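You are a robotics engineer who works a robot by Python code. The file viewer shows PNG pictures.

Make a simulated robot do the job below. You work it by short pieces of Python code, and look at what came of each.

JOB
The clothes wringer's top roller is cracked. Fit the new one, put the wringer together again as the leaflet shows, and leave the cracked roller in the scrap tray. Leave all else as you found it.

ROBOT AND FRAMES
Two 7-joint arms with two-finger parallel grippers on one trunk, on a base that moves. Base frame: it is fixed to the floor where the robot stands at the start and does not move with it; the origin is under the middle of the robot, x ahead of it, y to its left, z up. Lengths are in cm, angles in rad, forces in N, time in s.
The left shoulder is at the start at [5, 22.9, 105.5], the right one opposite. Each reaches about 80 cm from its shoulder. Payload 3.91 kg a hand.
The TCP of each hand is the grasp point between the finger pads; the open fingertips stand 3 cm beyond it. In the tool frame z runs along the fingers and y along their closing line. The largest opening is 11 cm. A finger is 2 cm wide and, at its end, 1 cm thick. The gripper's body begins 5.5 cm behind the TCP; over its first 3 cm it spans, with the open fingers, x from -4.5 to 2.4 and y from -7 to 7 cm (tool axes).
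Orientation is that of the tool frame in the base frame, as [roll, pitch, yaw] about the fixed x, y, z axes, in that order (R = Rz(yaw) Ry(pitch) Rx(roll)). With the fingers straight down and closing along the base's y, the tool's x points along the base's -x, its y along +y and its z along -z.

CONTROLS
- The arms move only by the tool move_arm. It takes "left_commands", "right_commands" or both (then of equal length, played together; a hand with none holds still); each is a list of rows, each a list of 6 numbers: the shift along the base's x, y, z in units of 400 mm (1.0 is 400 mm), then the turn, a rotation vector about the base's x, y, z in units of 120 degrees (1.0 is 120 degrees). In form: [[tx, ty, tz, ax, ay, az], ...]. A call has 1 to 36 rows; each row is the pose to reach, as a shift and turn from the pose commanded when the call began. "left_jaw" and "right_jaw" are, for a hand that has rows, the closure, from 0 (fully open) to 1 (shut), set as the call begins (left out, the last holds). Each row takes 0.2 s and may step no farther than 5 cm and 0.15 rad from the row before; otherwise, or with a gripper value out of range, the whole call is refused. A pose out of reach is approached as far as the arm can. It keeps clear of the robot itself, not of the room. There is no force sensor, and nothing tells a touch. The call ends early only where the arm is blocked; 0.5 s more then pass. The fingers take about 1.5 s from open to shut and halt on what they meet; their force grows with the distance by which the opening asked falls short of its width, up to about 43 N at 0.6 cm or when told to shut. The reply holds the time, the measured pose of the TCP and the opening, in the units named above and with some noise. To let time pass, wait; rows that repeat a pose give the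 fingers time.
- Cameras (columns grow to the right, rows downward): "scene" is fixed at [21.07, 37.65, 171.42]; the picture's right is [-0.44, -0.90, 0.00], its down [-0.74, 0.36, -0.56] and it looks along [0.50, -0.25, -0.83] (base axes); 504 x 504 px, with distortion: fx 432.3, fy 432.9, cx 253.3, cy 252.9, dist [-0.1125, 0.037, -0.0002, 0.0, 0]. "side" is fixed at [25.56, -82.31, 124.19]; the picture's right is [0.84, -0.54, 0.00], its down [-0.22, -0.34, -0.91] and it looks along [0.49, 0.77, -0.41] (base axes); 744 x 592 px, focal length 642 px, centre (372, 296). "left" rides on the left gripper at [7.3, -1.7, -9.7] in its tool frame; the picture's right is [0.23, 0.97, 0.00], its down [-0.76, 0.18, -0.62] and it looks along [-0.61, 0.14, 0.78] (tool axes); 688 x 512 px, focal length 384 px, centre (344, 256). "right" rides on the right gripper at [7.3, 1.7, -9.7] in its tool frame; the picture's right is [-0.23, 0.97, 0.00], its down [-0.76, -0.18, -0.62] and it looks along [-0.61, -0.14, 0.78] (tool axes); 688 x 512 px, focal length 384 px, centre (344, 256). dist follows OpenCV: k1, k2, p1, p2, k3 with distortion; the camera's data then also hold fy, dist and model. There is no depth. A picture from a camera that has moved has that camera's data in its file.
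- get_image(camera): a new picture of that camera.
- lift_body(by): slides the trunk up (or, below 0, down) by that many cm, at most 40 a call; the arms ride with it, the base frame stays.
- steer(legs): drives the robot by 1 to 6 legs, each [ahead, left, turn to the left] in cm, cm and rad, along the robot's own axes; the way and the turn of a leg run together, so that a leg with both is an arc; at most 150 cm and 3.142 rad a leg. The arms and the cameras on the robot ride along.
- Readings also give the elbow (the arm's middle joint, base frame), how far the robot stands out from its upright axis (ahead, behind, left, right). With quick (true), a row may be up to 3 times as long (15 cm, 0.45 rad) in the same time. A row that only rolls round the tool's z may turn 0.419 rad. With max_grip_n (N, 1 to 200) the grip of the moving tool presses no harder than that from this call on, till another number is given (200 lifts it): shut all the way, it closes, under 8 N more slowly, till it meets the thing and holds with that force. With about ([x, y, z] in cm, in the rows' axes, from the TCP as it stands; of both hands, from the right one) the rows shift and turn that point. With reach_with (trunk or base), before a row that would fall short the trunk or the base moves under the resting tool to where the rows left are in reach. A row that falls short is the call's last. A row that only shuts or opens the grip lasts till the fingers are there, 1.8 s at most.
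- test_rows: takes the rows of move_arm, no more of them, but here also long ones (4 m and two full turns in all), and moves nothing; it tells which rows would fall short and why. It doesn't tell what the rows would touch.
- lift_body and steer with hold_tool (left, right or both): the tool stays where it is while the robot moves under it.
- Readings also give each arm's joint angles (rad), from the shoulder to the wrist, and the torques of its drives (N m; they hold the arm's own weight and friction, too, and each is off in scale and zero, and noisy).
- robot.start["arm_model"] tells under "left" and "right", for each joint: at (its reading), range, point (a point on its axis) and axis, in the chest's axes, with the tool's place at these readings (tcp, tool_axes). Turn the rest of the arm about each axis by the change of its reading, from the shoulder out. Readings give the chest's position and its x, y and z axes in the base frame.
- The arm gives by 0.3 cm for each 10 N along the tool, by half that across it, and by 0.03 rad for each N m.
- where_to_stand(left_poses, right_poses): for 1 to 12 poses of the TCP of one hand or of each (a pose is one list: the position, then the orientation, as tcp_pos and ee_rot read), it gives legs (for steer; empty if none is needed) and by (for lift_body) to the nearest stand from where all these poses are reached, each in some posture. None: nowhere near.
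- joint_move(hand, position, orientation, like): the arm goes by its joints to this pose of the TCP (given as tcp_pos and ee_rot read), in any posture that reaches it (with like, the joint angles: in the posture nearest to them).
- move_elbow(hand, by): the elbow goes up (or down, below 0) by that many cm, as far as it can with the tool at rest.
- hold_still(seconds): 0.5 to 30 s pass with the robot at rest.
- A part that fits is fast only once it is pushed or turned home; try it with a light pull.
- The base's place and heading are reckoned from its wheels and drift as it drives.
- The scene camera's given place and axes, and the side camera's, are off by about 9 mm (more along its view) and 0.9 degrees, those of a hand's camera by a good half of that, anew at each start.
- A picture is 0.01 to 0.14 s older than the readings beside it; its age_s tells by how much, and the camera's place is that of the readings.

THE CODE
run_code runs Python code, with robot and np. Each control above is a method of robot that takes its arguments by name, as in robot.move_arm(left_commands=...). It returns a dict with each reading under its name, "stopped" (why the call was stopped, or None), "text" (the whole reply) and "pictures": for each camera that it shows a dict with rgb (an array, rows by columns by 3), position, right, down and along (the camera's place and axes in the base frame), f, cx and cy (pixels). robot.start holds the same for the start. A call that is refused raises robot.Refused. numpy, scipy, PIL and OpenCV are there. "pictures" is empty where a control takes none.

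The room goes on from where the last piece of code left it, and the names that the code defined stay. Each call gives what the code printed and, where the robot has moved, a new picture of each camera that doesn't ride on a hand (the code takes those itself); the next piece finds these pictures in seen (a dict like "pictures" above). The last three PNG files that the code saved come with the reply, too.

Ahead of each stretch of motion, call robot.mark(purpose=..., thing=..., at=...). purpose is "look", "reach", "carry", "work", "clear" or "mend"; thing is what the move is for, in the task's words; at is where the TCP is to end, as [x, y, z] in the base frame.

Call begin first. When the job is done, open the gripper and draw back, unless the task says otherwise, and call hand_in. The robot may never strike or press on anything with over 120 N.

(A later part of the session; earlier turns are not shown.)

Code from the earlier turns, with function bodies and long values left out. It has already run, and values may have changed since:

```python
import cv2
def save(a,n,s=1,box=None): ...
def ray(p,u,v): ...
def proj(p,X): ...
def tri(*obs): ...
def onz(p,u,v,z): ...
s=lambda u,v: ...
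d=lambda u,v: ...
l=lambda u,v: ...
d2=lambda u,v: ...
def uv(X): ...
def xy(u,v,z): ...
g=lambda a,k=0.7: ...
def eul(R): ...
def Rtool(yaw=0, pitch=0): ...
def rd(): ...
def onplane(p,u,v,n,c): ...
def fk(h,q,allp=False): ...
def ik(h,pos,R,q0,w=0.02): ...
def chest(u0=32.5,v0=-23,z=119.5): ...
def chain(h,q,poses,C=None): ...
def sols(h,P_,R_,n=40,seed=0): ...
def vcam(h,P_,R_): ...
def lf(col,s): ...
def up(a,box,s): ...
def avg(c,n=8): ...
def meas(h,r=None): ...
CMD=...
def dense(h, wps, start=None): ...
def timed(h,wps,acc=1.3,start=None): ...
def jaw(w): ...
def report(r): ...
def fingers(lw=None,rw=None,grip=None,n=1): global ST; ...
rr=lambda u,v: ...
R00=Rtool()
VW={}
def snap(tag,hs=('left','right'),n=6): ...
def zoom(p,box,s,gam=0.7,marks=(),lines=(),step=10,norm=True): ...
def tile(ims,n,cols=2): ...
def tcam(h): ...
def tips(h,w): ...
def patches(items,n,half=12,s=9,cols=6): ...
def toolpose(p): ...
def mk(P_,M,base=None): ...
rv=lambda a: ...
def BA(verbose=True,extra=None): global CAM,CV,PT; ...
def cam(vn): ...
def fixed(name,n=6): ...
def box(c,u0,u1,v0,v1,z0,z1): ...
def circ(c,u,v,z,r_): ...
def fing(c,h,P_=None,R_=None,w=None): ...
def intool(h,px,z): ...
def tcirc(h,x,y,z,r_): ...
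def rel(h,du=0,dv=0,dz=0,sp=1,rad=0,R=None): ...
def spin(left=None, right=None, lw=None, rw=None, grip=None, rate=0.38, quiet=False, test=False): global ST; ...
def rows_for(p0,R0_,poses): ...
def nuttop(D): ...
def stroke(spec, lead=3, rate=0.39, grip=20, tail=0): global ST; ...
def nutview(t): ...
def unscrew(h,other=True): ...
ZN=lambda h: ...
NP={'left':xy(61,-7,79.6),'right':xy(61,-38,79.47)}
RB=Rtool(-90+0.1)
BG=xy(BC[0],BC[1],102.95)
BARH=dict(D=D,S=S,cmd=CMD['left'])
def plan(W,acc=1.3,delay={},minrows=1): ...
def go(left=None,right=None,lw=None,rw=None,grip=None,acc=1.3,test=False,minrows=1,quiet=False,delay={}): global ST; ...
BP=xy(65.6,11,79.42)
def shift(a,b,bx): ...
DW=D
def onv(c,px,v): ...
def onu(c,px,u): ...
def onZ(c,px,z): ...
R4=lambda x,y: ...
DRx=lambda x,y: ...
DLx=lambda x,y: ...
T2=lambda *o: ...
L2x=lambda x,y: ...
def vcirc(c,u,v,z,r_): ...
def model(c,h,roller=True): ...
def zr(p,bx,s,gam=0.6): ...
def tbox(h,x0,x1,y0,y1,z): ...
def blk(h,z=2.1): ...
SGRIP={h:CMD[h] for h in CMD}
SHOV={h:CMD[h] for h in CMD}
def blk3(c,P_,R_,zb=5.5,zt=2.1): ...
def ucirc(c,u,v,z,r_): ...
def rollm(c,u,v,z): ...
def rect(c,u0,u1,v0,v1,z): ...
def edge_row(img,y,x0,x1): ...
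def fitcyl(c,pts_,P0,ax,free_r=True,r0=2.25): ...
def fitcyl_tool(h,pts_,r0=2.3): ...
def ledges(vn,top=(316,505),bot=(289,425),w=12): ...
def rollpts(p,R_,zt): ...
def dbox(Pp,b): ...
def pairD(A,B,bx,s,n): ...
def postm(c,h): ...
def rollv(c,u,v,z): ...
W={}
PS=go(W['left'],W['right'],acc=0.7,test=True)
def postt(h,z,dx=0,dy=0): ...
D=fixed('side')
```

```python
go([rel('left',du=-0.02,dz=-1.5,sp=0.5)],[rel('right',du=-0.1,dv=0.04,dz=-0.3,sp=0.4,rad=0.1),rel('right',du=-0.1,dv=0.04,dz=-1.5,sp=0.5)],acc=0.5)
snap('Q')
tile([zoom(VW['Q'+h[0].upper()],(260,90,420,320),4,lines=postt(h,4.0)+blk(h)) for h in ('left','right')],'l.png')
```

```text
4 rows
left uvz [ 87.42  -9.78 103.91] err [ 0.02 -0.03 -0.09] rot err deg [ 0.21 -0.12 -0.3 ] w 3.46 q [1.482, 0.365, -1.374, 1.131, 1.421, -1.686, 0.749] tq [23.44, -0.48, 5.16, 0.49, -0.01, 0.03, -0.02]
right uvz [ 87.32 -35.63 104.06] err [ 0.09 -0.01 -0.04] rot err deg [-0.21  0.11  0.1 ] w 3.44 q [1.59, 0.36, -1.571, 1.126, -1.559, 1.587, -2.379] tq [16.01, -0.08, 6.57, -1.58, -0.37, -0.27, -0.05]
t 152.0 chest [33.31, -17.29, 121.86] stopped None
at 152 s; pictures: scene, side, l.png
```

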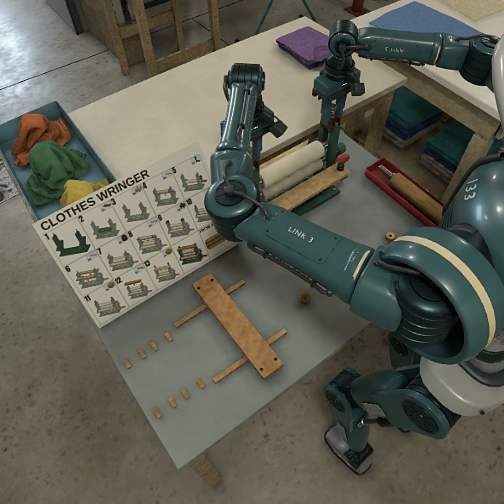

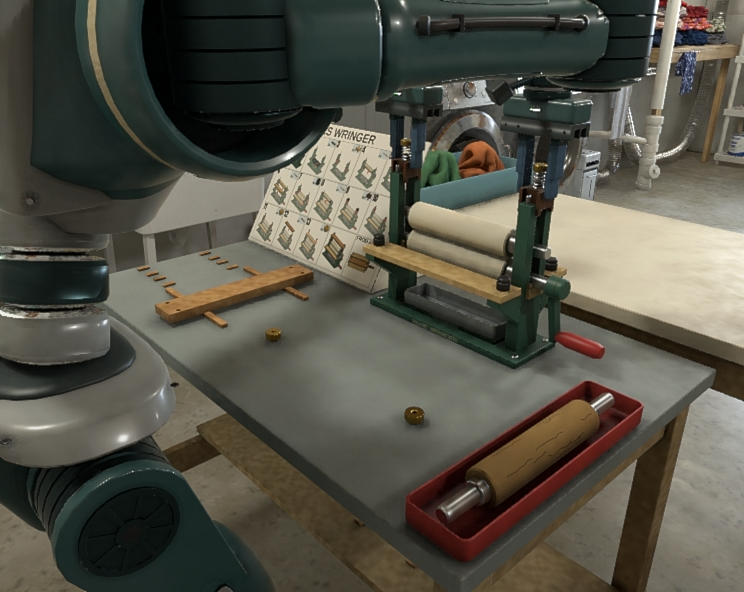

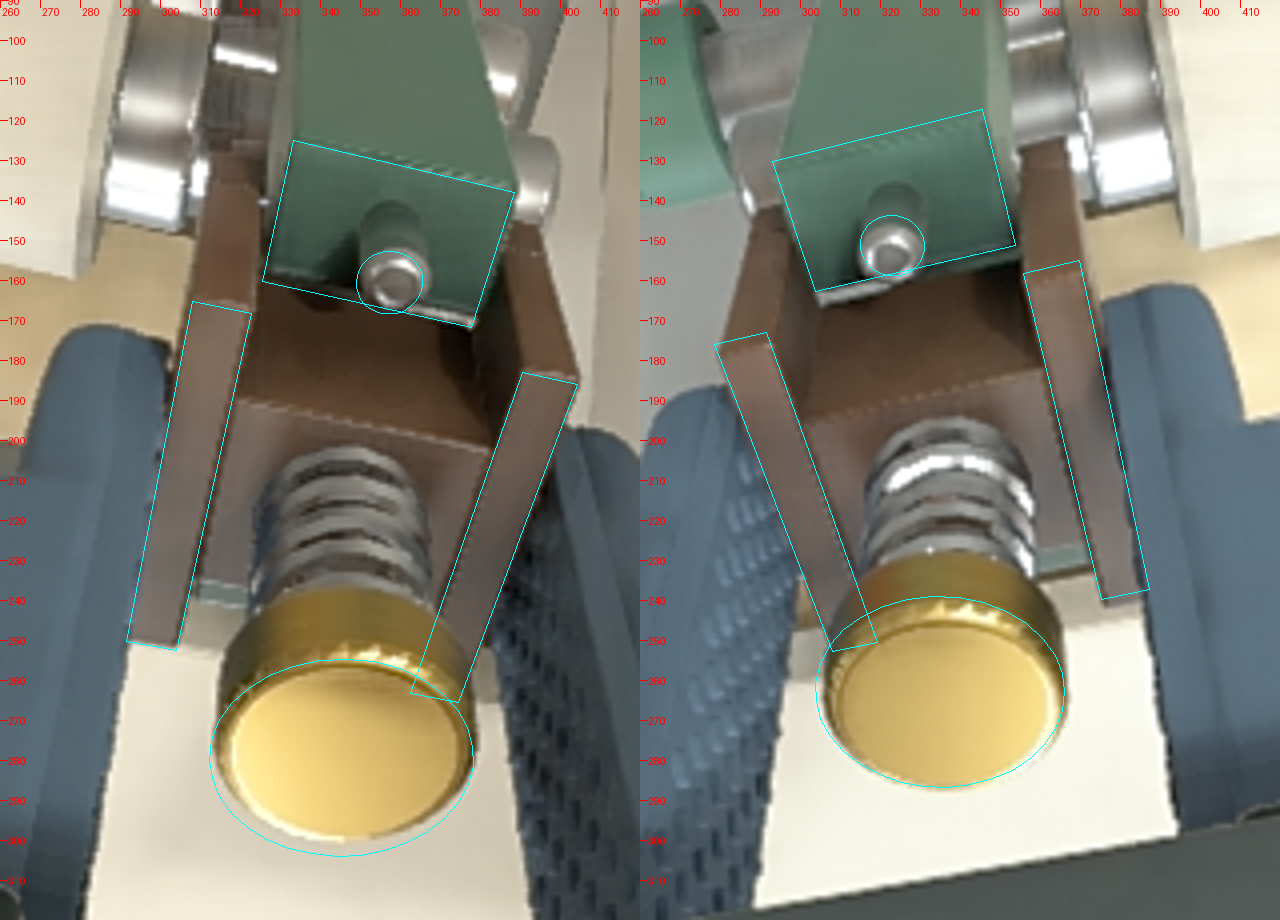

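```python
zl=CMD['left'][0][2];zr=CMD['right'][0][2]
go([rel('left',du=-0.02,dz=99.6-zl,sp=1.2),rel('left',du=-0.02,dz=98.6-zl,sp=0.5)],[rel('right',du=0.03,dz=99.6-zr,sp=1.2),rel('right',du=0.03,dz=98.55-zr,sp=0.5)],acc=0.6)
snap('R')
tile([zoom(VW[t+h[0].upper()],(250,100,430,330),3,lines=blk(h)) for t in 'Ry' for h in ('left','right')],'l.png')
D=fixed('side',10)
tile([zoom(DW,(495,185,565,270),7),zoom(D,(495,185,565,270),7),zoom(DW,(380,155,450,240),7),zoom(D,(380,155,450,240),7)],'d.png')
```

```text
8 rows
left uvz [87.16 -9.78 98.55] err [-0.22 -0.03 -0.05] rot err deg [ 0.21 -0.12 -0.3 ] w 3.46 q [1.391, 0.367, -1.391, 1.127, 1.367, -1.6, 0.742] tq [22.43, 0.55, 4.78, 1.31, 0.0, -0.08, 0.01]
right uvz [ 87.35 -35.76  98.6 ] err [ 0.09 -0.14  0.05] rot err deg [-0.21 -0.11  0.1 ] w 3.44 q [1.503, 0.356, -1.602, 1.119, -1.607, 1.494, -2.381] tq [13.75, -0.41, 5.91, -0.62, -0.09, -0.02, -0.02]
t 154.1 chest [33.3, -17.29, 121.86] stopped None
at 154 s; pictures: scene, side, l.png, d.png
```

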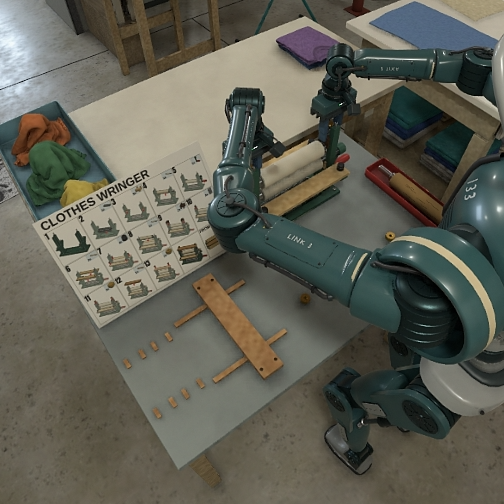

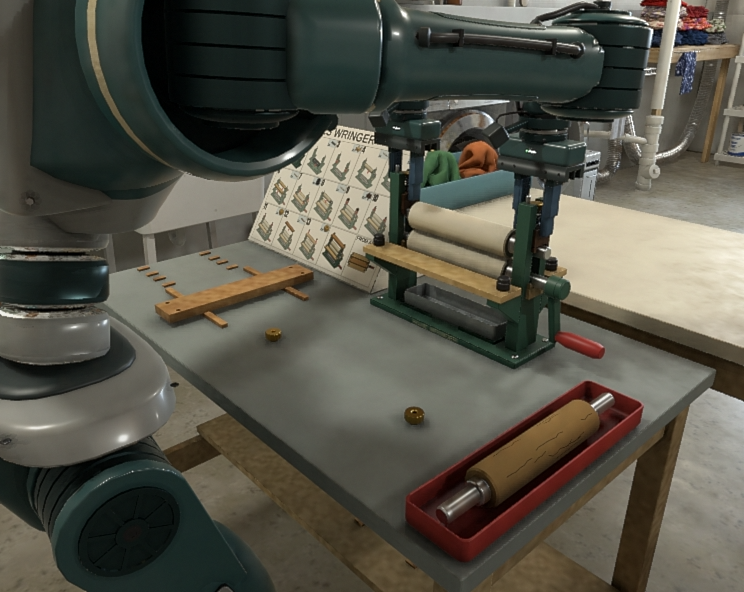

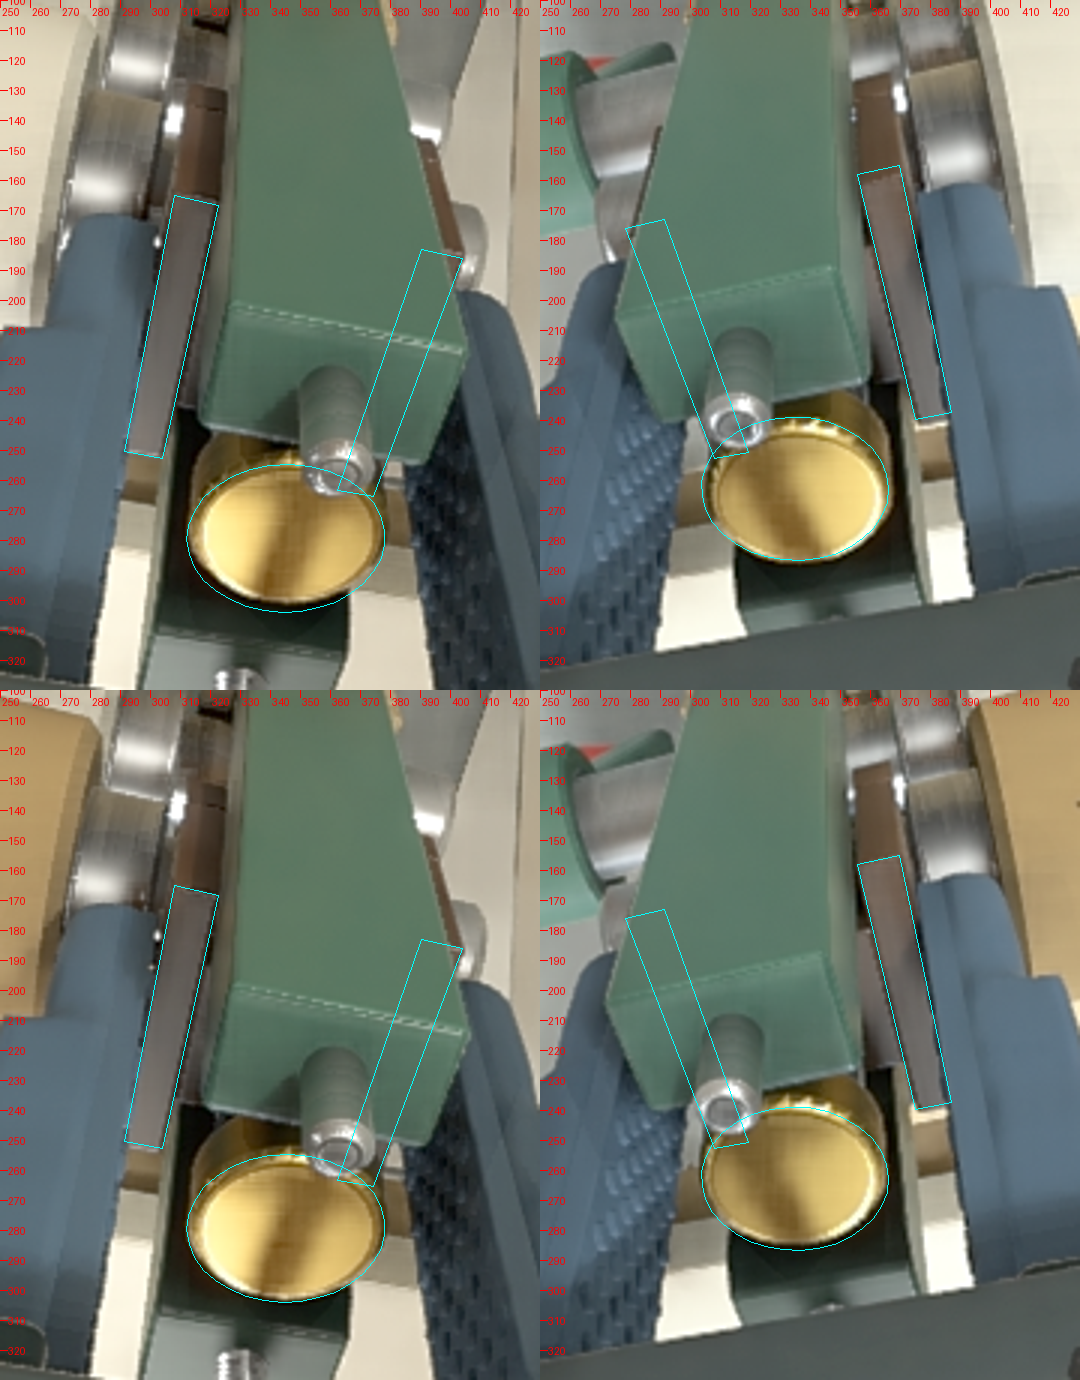

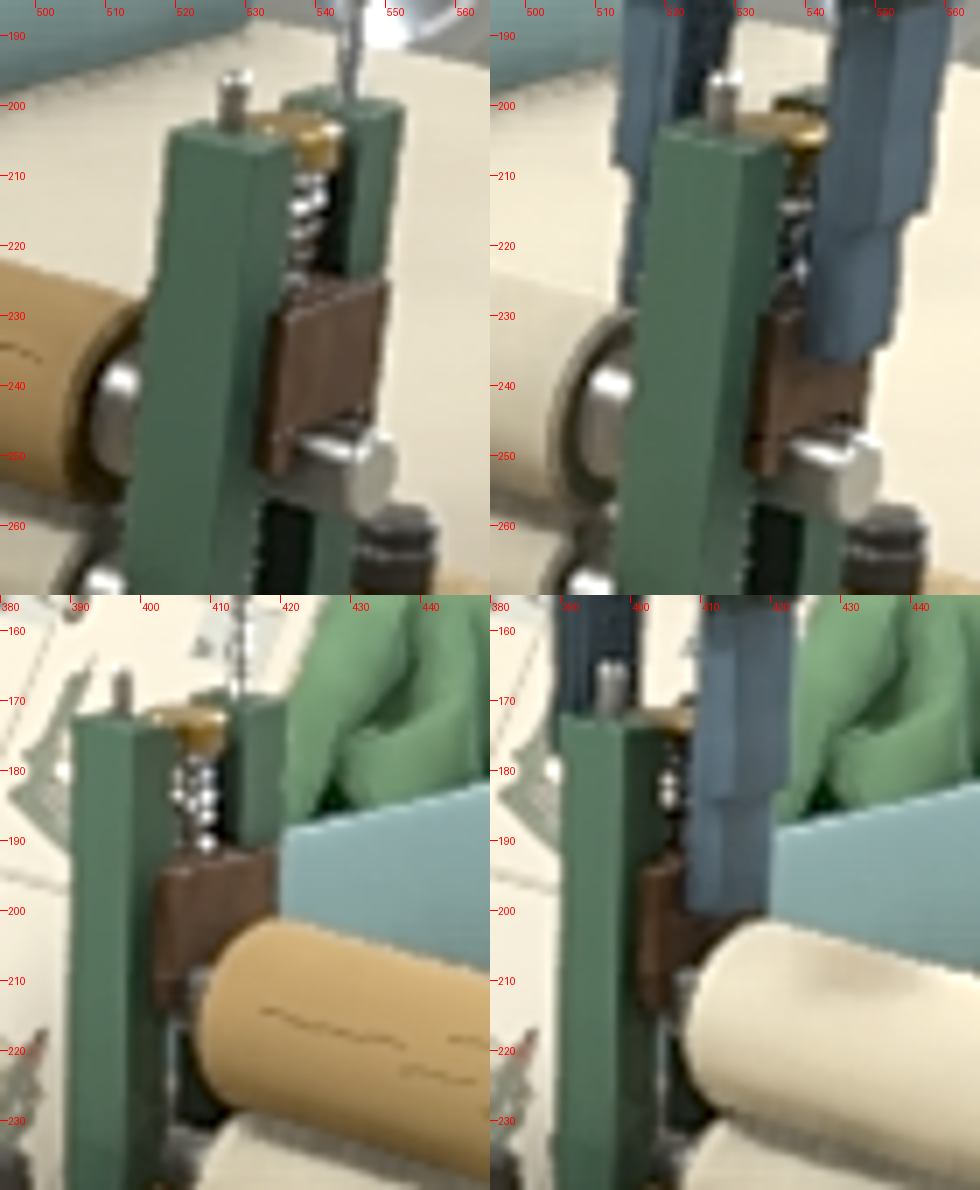

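```python
go([rel('left',du=0.15,sp=0.3)],[rel('right',dv=0.05,sp=0.3)],quiet=True)
robot.mark(purpose="clear",thing="bearing blocks with their springs and caps",at=xy(87.3,-9.7,107.5).tolist())
fingers(4.3,4.3)
go([(xy(87.35,-9.75,108),R00,2.2)],[(xy(87.3,-35.6,108),R00,2.2)])
snap('S')
ims=[]
for a_,b_,bx_ in (('SL','wL',(280,50,400,230)),('SR','uR',(280,50,400,230))):
    ims+=[zoom(VW[a_],bx_,3.6),zoom(VW[b_],bx_,3.6)]
tile(ims,'l.png',4)
D=fixed('side',10)
tile([zoom(DW,(495,175,565,270),6),zoom(D,(495,175,565,270),6),zoom(DW,(380,145,450,240),6),zoom(D,(380,145,450,240),6)],'d.png')
for h,vn in (('left','SL'),('right','SR')): print(uv(cam(vn)['tool'][0]))
```

```text
left uvz [87.48 -9.58 98.52] err [-0.05  0.17 -0.08] rot err deg [ 0.21 -0.12 -0.3 ] w 4.35 q [1.391, 0.361, -1.391, 1.115, 1.367, -1.602, 0.735] tq [23.71, 0.22, 4.69, 0.95, -0.02, 0.06, 0.01]
right uvz [ 87.29 -35.61  98.57] err [ 0.03 -0.04  0.02] rot err deg [-0.21 -0.    0.1 ] w 4.33 q [1.503, 0.354, -1.604, 1.117, -1.607, 1.494, -2.381] tq [14.62, 0.46, 6.48, -0.54, -0.14, -0.07, 0.03]
t 155.2 chest [33.32, -17.29, 121.85] stopped None
6 rows
left uvz [ 87.29  -9.62 108.11] err [-0.06  0.13  0.11] rot err deg [ 0.21 -0.12 -0.3 ] w 4.35 q [1.529, 0.354, -1.309, 1.124, 1.424, -1.777, 0.747] tq [23.62, 0.2, 4.78, 0.64, -0.03, 0.02, 0.03]
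right uvz [ 87.48 -35.91 107.85] err [ 0.18 -0.31 -0.15] rot err deg [-0.21 -0.11  0.1 ] w 4.33 q [1.646, 0.36, -1.543, 1.117, -1.534, 1.653, -2.384] tq [14.61, -0.26, 6.35, -1.36, -0.1, -0.01, -0.03]
t 156.8 chest [33.32, -17.29, 121.85] stopped None
[ 87.32  -9.65 108.17]
[ 87.36 -35.82 107.75]
at 157 s; pictures: scene, side, l.png, d.png
```

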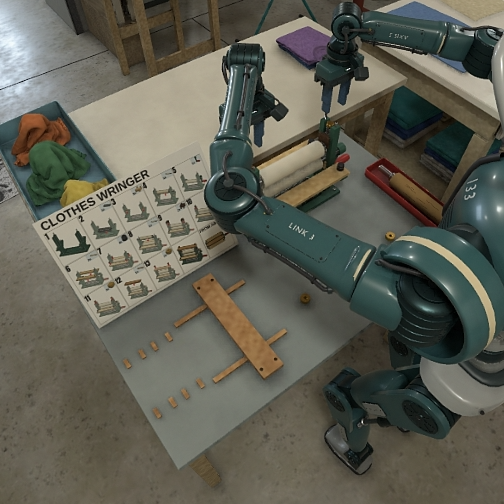

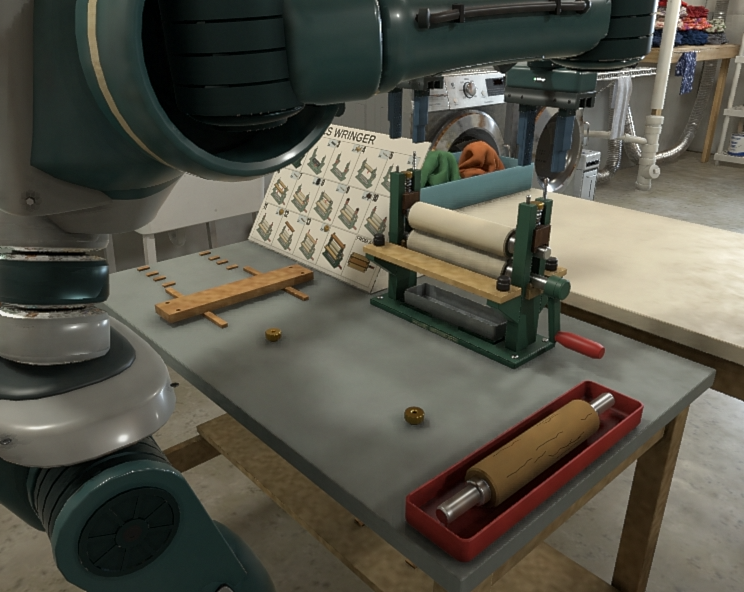

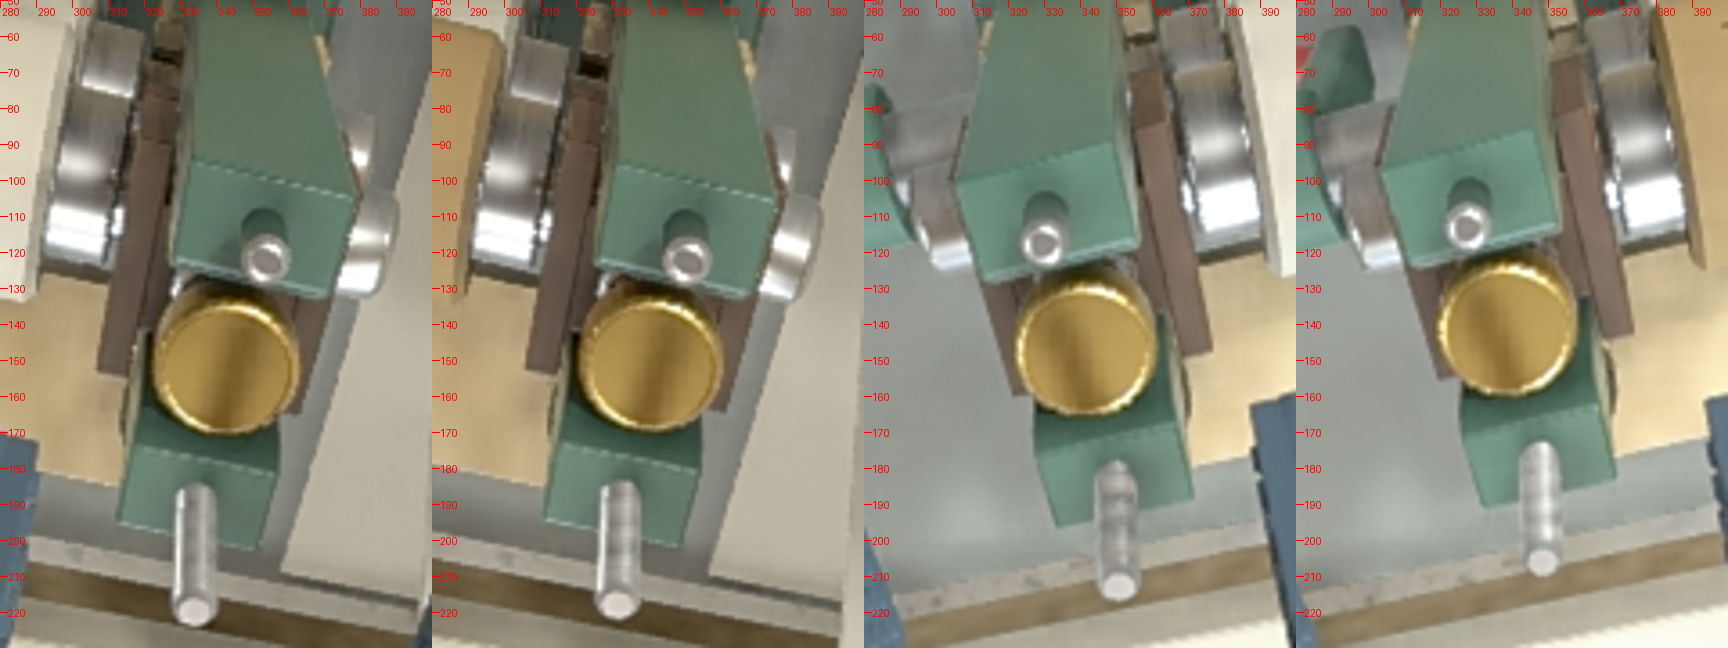

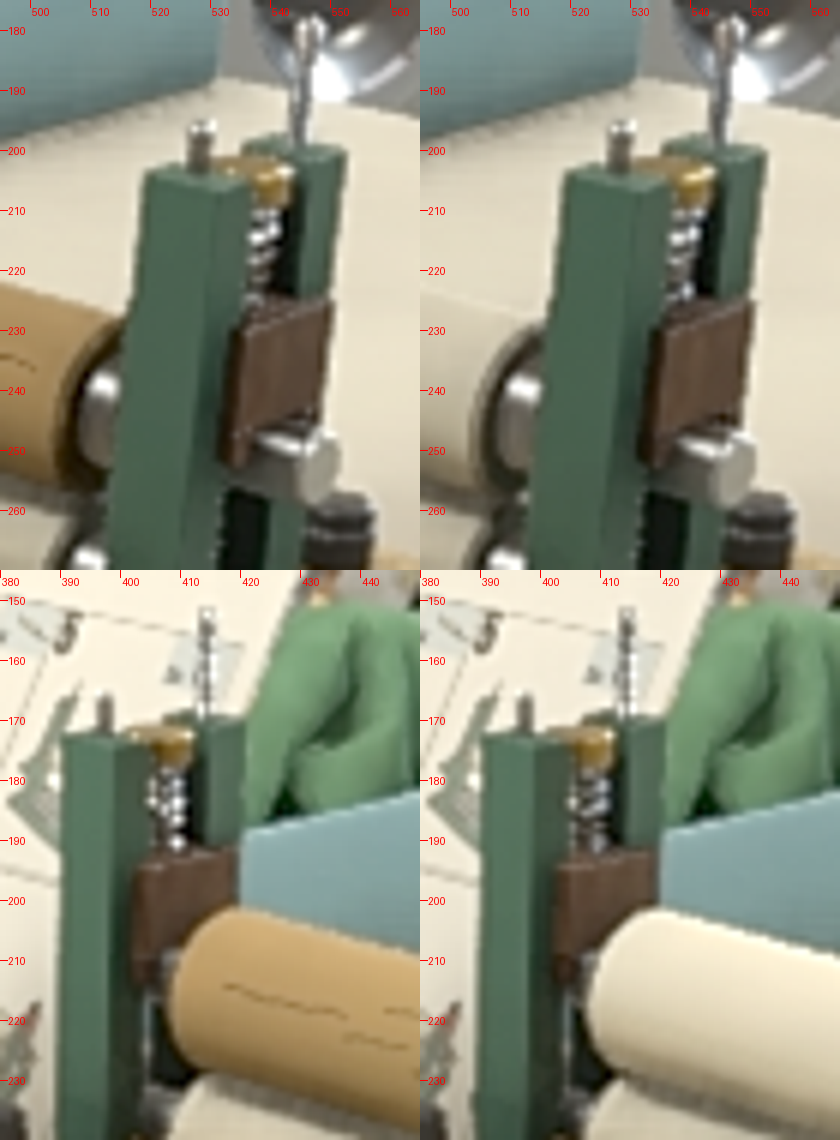

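```python
wl=[(xy(76,-3,108),R00,4,7),(xy(65.6,11,88),R00,4.2,3),(BP+[0,0,1.5],R00,2.5),(BP,R00,1)]
wr=[(xy(75,-37,107),R00,4,7),(xy(61,-38,88),R00,4,4),(NP['right']+[0,0,1.5],R00,2.5),(NP['right'],R00,1)]
go(wl,wr,test=True)
robot.mark(purpose="reach",thing="top bar and right brass nut",at=BP.tolist())
go(wl,wr,lw=7.25,rw=4.05)
snap('T')
tile([zoom(VW[t],(440,0,640,120),3.5) for t in ('vL','TL')]+[zoom(VW[t],(260,150,440,280),3.5,lines=tcirc('right',0,0,1.8,1.2)) for t in ('qR','TR')],'l.png')
def ecc(a,b,bx):
    f=lambda p:cv2.GaussianBlur(cv2.cvtColor(p['rgb'],cv2.COLOR_RGB2GRAY).astype(np.float32),(0,0),1)[bx[1]:bx[3],bx[0]:bx[2]]
    M=np.eye(2,3,dtype=np.float32)
    cc,M=cv2.findTransformECC(f(a),f(b),M,cv2.MOTION_TRANSLATION,(3,200,1e-6),None,1); return cc,M[:,2]
print('slat',ecc(VW['vL'],VW['TL'],(540,0,640,70)),'bar',ecc(VW['vL'],VW['TL'],(270,20,520,160)))
```

```text
16 rows every row is in reach
16 rows
left uvz [65.6  10.92 79.44] err [-0.   -0.08  0.02] rot err deg [ 0.21 -0.12 -0.3 ] w 7.23 q [0.911, 1.18, -1.552, 1.843, 1.133, -1.086, 0.77] tq [11.43, 3.77, 4.62, 1.93, -0.01, -0.03, 0.05]
right uvz [ 60.95 -38.07  79.36] err [-0.05 -0.07 -0.11] rot err deg [-0.21 -0.11  0.1 ] w 4.03 q [1.136, 0.728, -1.906, 2.016, -2.176, 1.192, -1.677] tq [8.35, 1.58, 5.54, 2.3, -0.09, -0.18, -0.03]
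t 160.5 chest [33.28, -17.33, 121.55] stopped None
slat (0.9881039564264454, array([-3.71, -0.65], dtype=float32)) bar (0.9846048361529536, array([-2.7 , -1.68], dtype=float32))
at 160 s; pictures: scene, side, l.png
```

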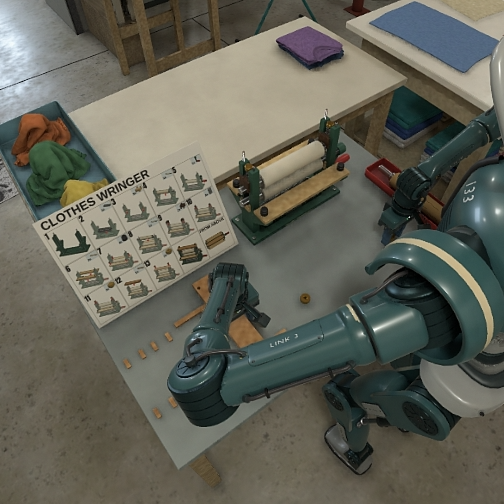

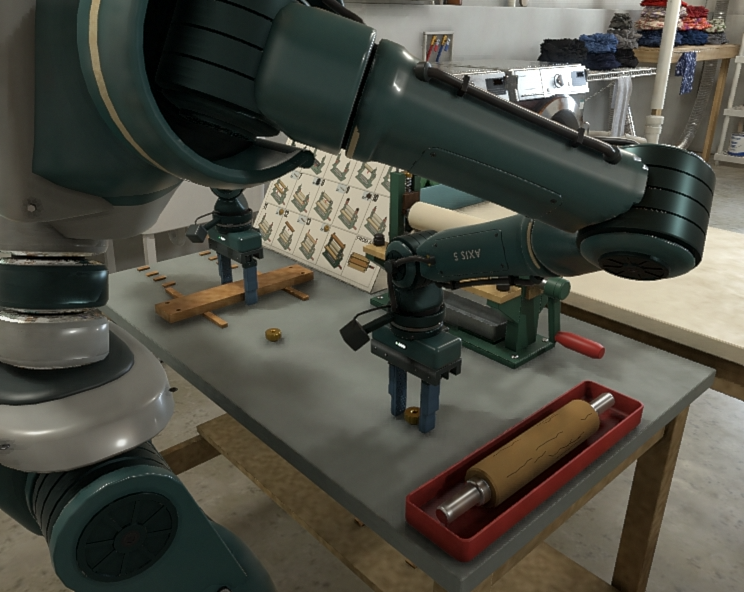

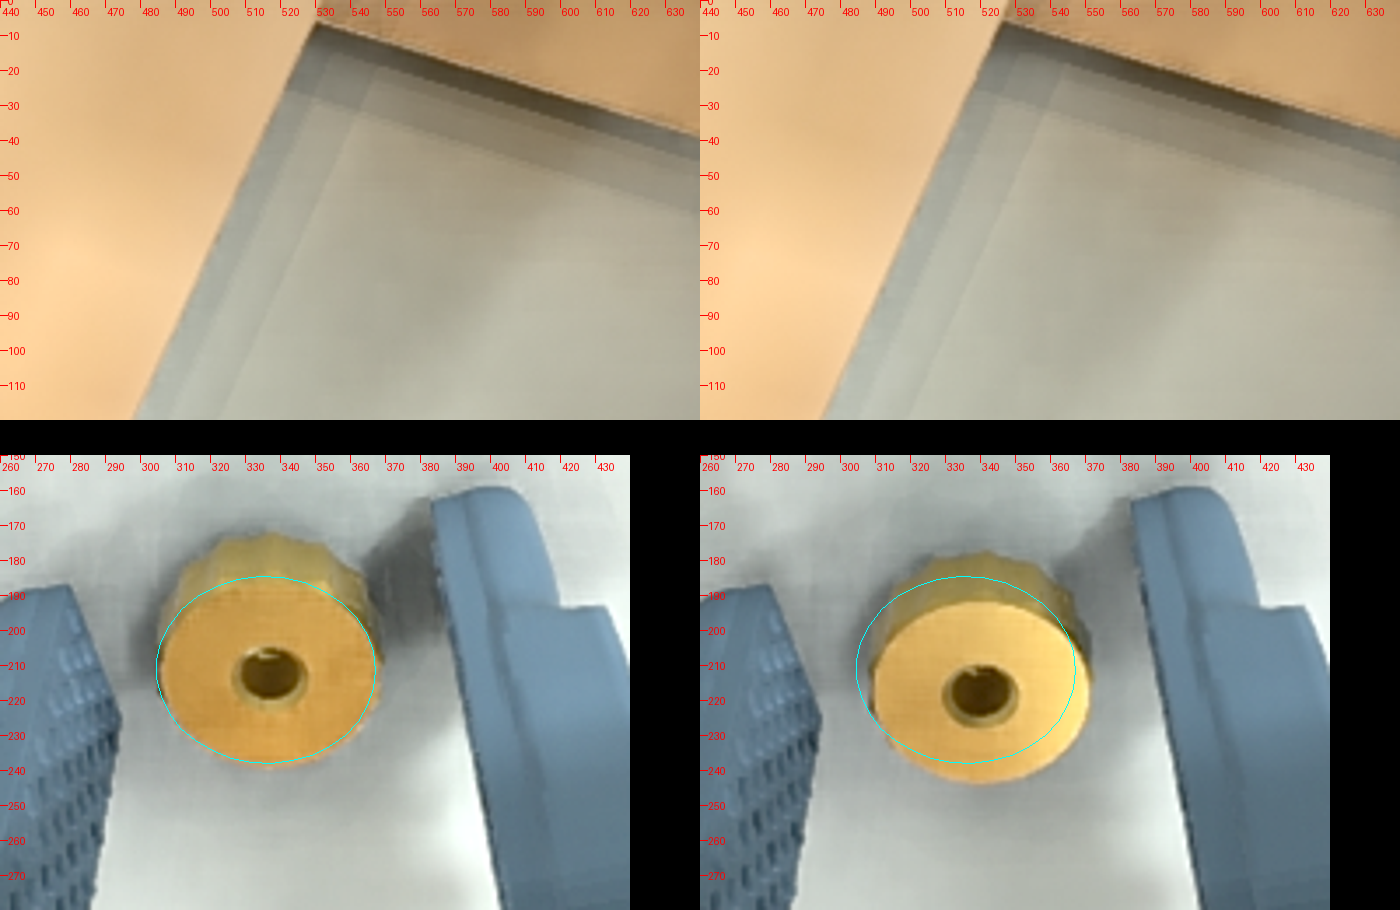

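```python
go([rel('left',dv=-0.05)],[rel('right',du=0.22,dv=0.08,sp=0.3)],lw=0,rw=3.2,grip=30,minrows=4)
snap('U')
tile([zoom(VW[t],(290,160,390,260),6,lines=tcirc('right',0,0,1.8,1.2)+tcirc('right',0,0,1.8,0.4)) for t in ('qR','UR')],'l.png')
print('slat',ecc(VW['uL'],VW['UL'],(540,0,640,70)),'bar',ecc(VW['uL'],VW['UL'],(270,20,520,160)))
```

```text
4 rows
left uvz [65.48 11.06 79.51] err [-0.12  0.11  0.09] rot err deg [ 0.15 -0.11 -0.3 ] w 5.53 q [0.913, 1.183, -1.548, 1.845, 1.134, -1.087, 0.766] tq [11.52, 3.52, 4.51, 1.91, -0.03, 0.13, 0.02]
right uvz [ 61.26 -37.91  79.38] err [ 0.04  0.01 -0.09] rot err deg [-0.21 -0.    0.1 ] w 3.21 q [1.136, 0.723, -1.902, 2.009, -2.171, 1.192, -1.682] tq [9.29, 0.75, 5.47, 2.2, -0.02, -0.1, -0.01]
t 162.2 chest [33.28, -17.32, 121.55] stopped None
slat (0.9869007029694996, array([-3.11, -1.68], dtype=float32)) bar (0.9866127137258318, array([-0.25, -0.99], dtype=float32))
at 162 s; pictures: scene, side, l.png
```

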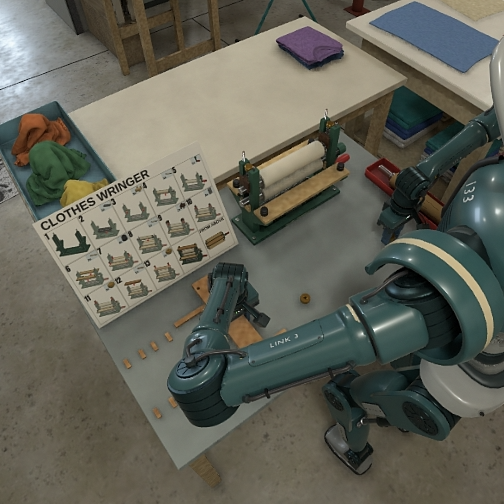

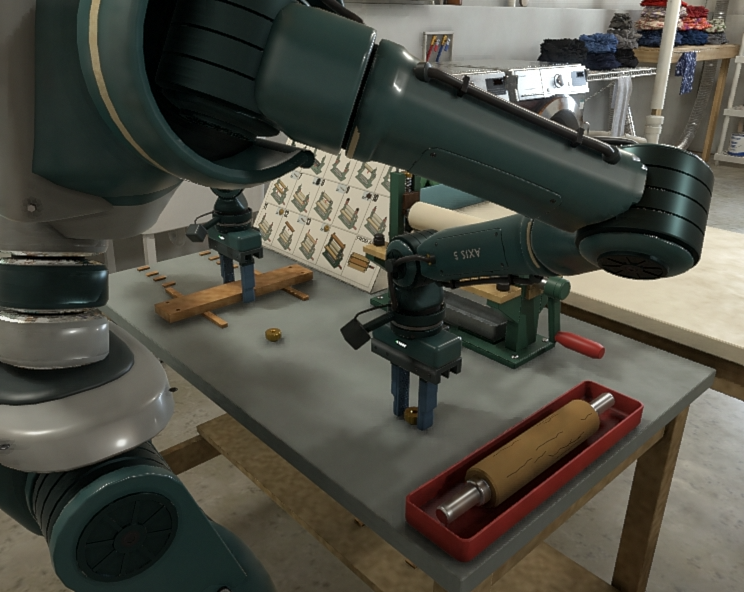

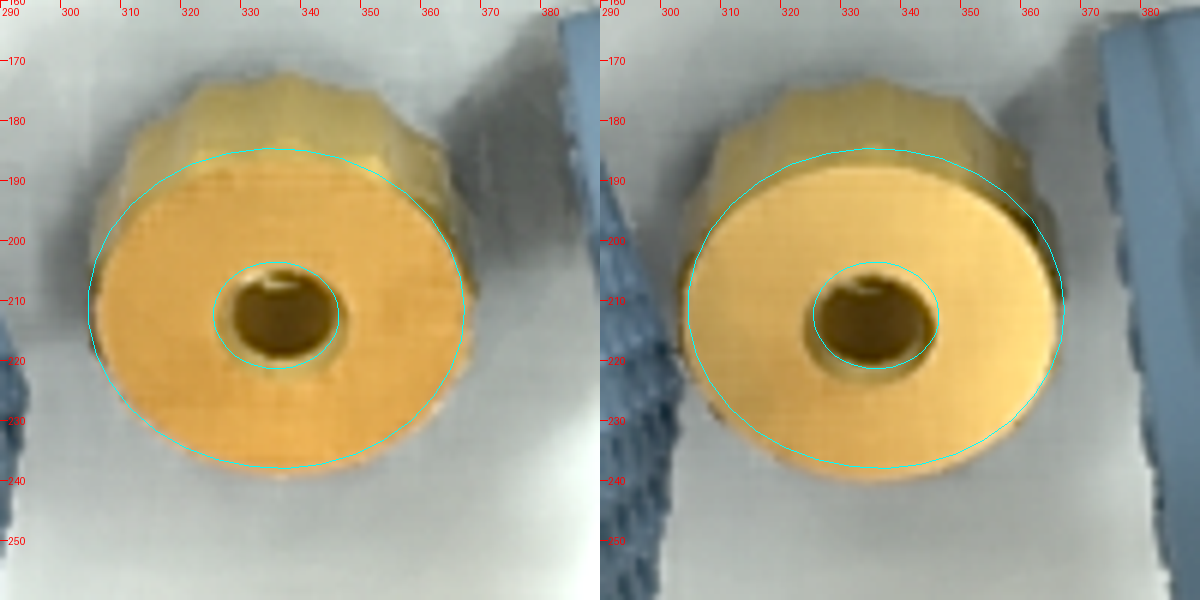

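```python
fingers(rw=0,grip=20)
snap('V',('right',))
WP=(xy(87,-44,111.5),R00)
c=vcam('right',*WP); print([proj(c,xy(*q)).round().tolist() for q in [(85.3,-35.6,106.6),(89.3,-35.6,106.6),(85.3,-35.6,105),(89.3,-35.6,105),(85.3,-35.6,101.6),(89.3,-35.6,101.6),(84.6,-36.7,100)]])
BH=BG+np.array([0,0,5.0])
wl=[(xy(65.6,11,86),R00,2.5,2),(xy(65.6,9.5,107),Rtool(-10),3.8,7),(xy(75,-13,109),Rtool(-72),3.8,6),(BH,RB,3)]
wr=[(xy(61.2,-38,88),R00,2.5,4),(xy(74,-46,110),R00,4,7),(WP[0],R00,4)]
PS=go(wl,wr,test=True,acc=1.1)
for (p,R_),(p2,_) in zip(PS['left'],PS['right']): print(uv(p),'far end',uv(p+R_@[-15,0,2.8]),'right',uv(p2))
```

```text
left uvz [65.48 11.06 79.51] err [-0.12  0.11  0.09] rot err deg [ 0.15 -0.11 -0.3 ] w 5.53 q [0.913, 1.183, -1.548, 1.845, 1.134, -1.087, 0.766] tq [11.73, 3.53, 4.37, 1.75, 0.05, 0.03, -0.02]
right uvz [ 61.28 -37.91  79.41] err [ 0.06  0.01 -0.06] rot err deg [-0.21 -0.11  0.1 ] w 2.34 q [1.138, 0.723, -1.902, 2.009, -2.169, 1.194, -1.682] tq [8.33, 1.21, 5.28, 2.14, -0.15, -0.15, 0.04]
t 163.2 chest [33.28, -17.32, 121.55] stopped None
[[536.0, 89.0], [530.0, 180.0], [521.0, 78.0], [517.0, 164.0], [496.0, 59.0], [495.0, 137.0], [464.0, 43.0]]
24 rows every row is in reach
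[65.6  10.95 80.05] far end [80.6  10.95 77.25] right [ 61.22 -37.92  79.77]
[65.6  10.97 81.77] far end [80.6  10.97 78.97] right [ 61.22 -37.93  80.52]
[65.6  10.99 84.24] far end [80.6  10.99 81.44] right [ 61.21 -37.94  81.76]
[65.6  10.9  87.27] far end [80.6  10.74 84.47] right [ 61.21 -37.96  83.37]
[65.6  10.64 91.03] far end [80.59 10.01 88.23] right [ 61.24 -37.99  85.05]
[65.6  10.37 94.81] far end [80.56  9.27 92.01] right [ 61.48 -38.16  86.91]
[65.6  10.1  98.59] far end [80.52  8.53 95.79] right [ 62.03 -38.51  88.95]
[ 65.69   9.62 102.34] far end [80.53  7.44 99.54] right [ 63.   -39.13  91.1 ]
[ 66.31   7.91 105.51] far end [ 80.87   4.31 102.71] right [ 64.26 -39.91  93.26]
[ 67.22   5.66 106.99] far end [ 81.27   0.41 104.19] right [ 65.52 -40.7   95.43]
[ 68.19   3.3  107.55] far end [ 81.55  -3.52 104.75] right [ 66.78 -41.49  97.59]
[ 69.19   0.92 107.76] far end [ 81.67  -7.39 104.96] right [ 68.04 -42.27  99.76]
[ 70.18  -1.47 107.98] far end [ 81.64 -11.16 105.18] right [ 69.3  -43.06 101.92]
[ 71.18  -3.86 108.19] far end [ 81.45 -14.79 105.39] right [ 70.56 -43.85 104.08]
[ 72.18  -6.25 108.4 ] far end [ 81.12 -18.29 105.6 ] right [ 71.97 -44.56 106.17]
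[ 73.21  -8.63 108.6 ] far end [ 80.73 -21.62 105.8 ] right [ 73.78 -45.07 108.  ]
[ 74.55 -11.04 108.74] far end [ 80.6  -24.76 105.94] right [ 75.96 -45.31 109.43]
[ 76.36 -13.49 108.78] far end [ 80.97 -27.76 105.98] right [ 78.41 -45.25 110.36]
[ 78.6  -15.76 108.68] far end [ 81.96 -30.38 105.88] right [ 80.93 -44.93 110.8 ]
[ 80.94 -17.65 108.49] far end [ 83.38 -32.45 105.69] right [ 83.07 -44.6  111.05]
[ 83.29 -19.49 108.29] far end [ 84.84 -34.41 105.49] right [ 84.75 -44.35 111.24]
[ 85.46 -21.18 108.11] far end [ 86.18 -36.16 105.31] right [ 85.96 -44.16 111.38]
[ 86.81 -22.24 107.99] far end [ 87.02 -37.24 105.19] right [ 86.71 -44.04 111.47]
[ 87.3  -22.62 107.95] far end [ 87.33 -37.62 105.15] right [ 87.  -44.  111.5]
at 163 s; pictures: scene, side
```

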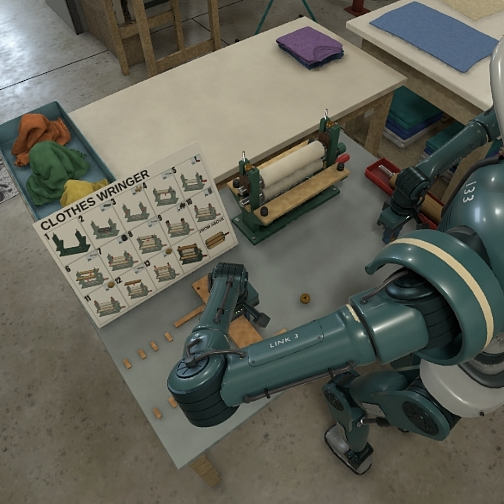

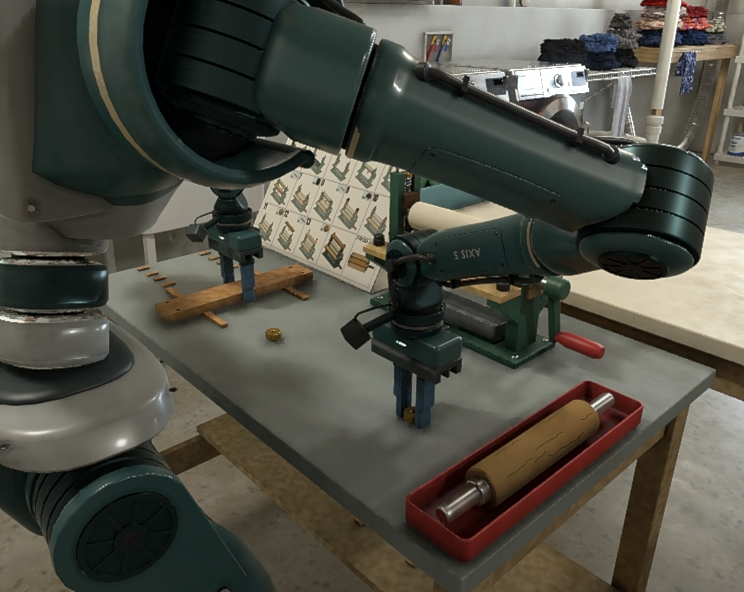

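```python
robot.mark(purpose="carry",thing="top bar",at=BG.tolist())
go(wl,wr,acc=1.1)
snap('W')
D=fixed('side',10);S=fixed('scene',10)
tile([zoom(BARH['D'],(515,135,575,215),6),zoom(D,(515,135,575,215),6),zoom(BARH['D'],(380,118,440,180),6),zoom(D,(380,118,440,180),6)],'d.png')
tile([zoom(BARH['S'],(228,125,268,175),10),zoom(S,(228,125,268,175),10),zoom(BARH['S'],(312,86,352,130),10),zoom(S,(312,86,352,130),10)],'s.png')
c=cam('WR'); L=[]
for u in (85.35,89.35): L+=circ(c,u,-35.63,106.7,0.4)
zoom(c,(420,10,600,220),5,lines=L+box(c,84.65,86.05,-36.68,-34.58,96,100)).save('r.png')
```

```text
24 rows
left uvz [ 87.27 -22.47 108.04] err [-0.03  0.16  0.09] rot err deg [-0.11 -0.15  0.04] w 5.53 q [1.588, 0.003, -1.398, 0.834, 1.466, -1.705, -0.742] tq [25.68, 0.2, 4.44, 0.67, -0.05, 0.06, 0.03]
right uvz [ 86.99 -44.08 111.27] err [-0.01 -0.08 -0.23] rot err deg [-0.21 -0.11  0.1 ] w 2.34 q [1.721, 0.539, -1.567, 1.171, -1.487, 1.696, -2.508] tq [15.09, 0.23, 6.03, -1.19, -0.08, -0.11, 0.02]
t 168.6 chest [33.3, -17.3, 122.17] stopped None
at 169 s; pictures: scene, side, d.png, s.png, r.png
```

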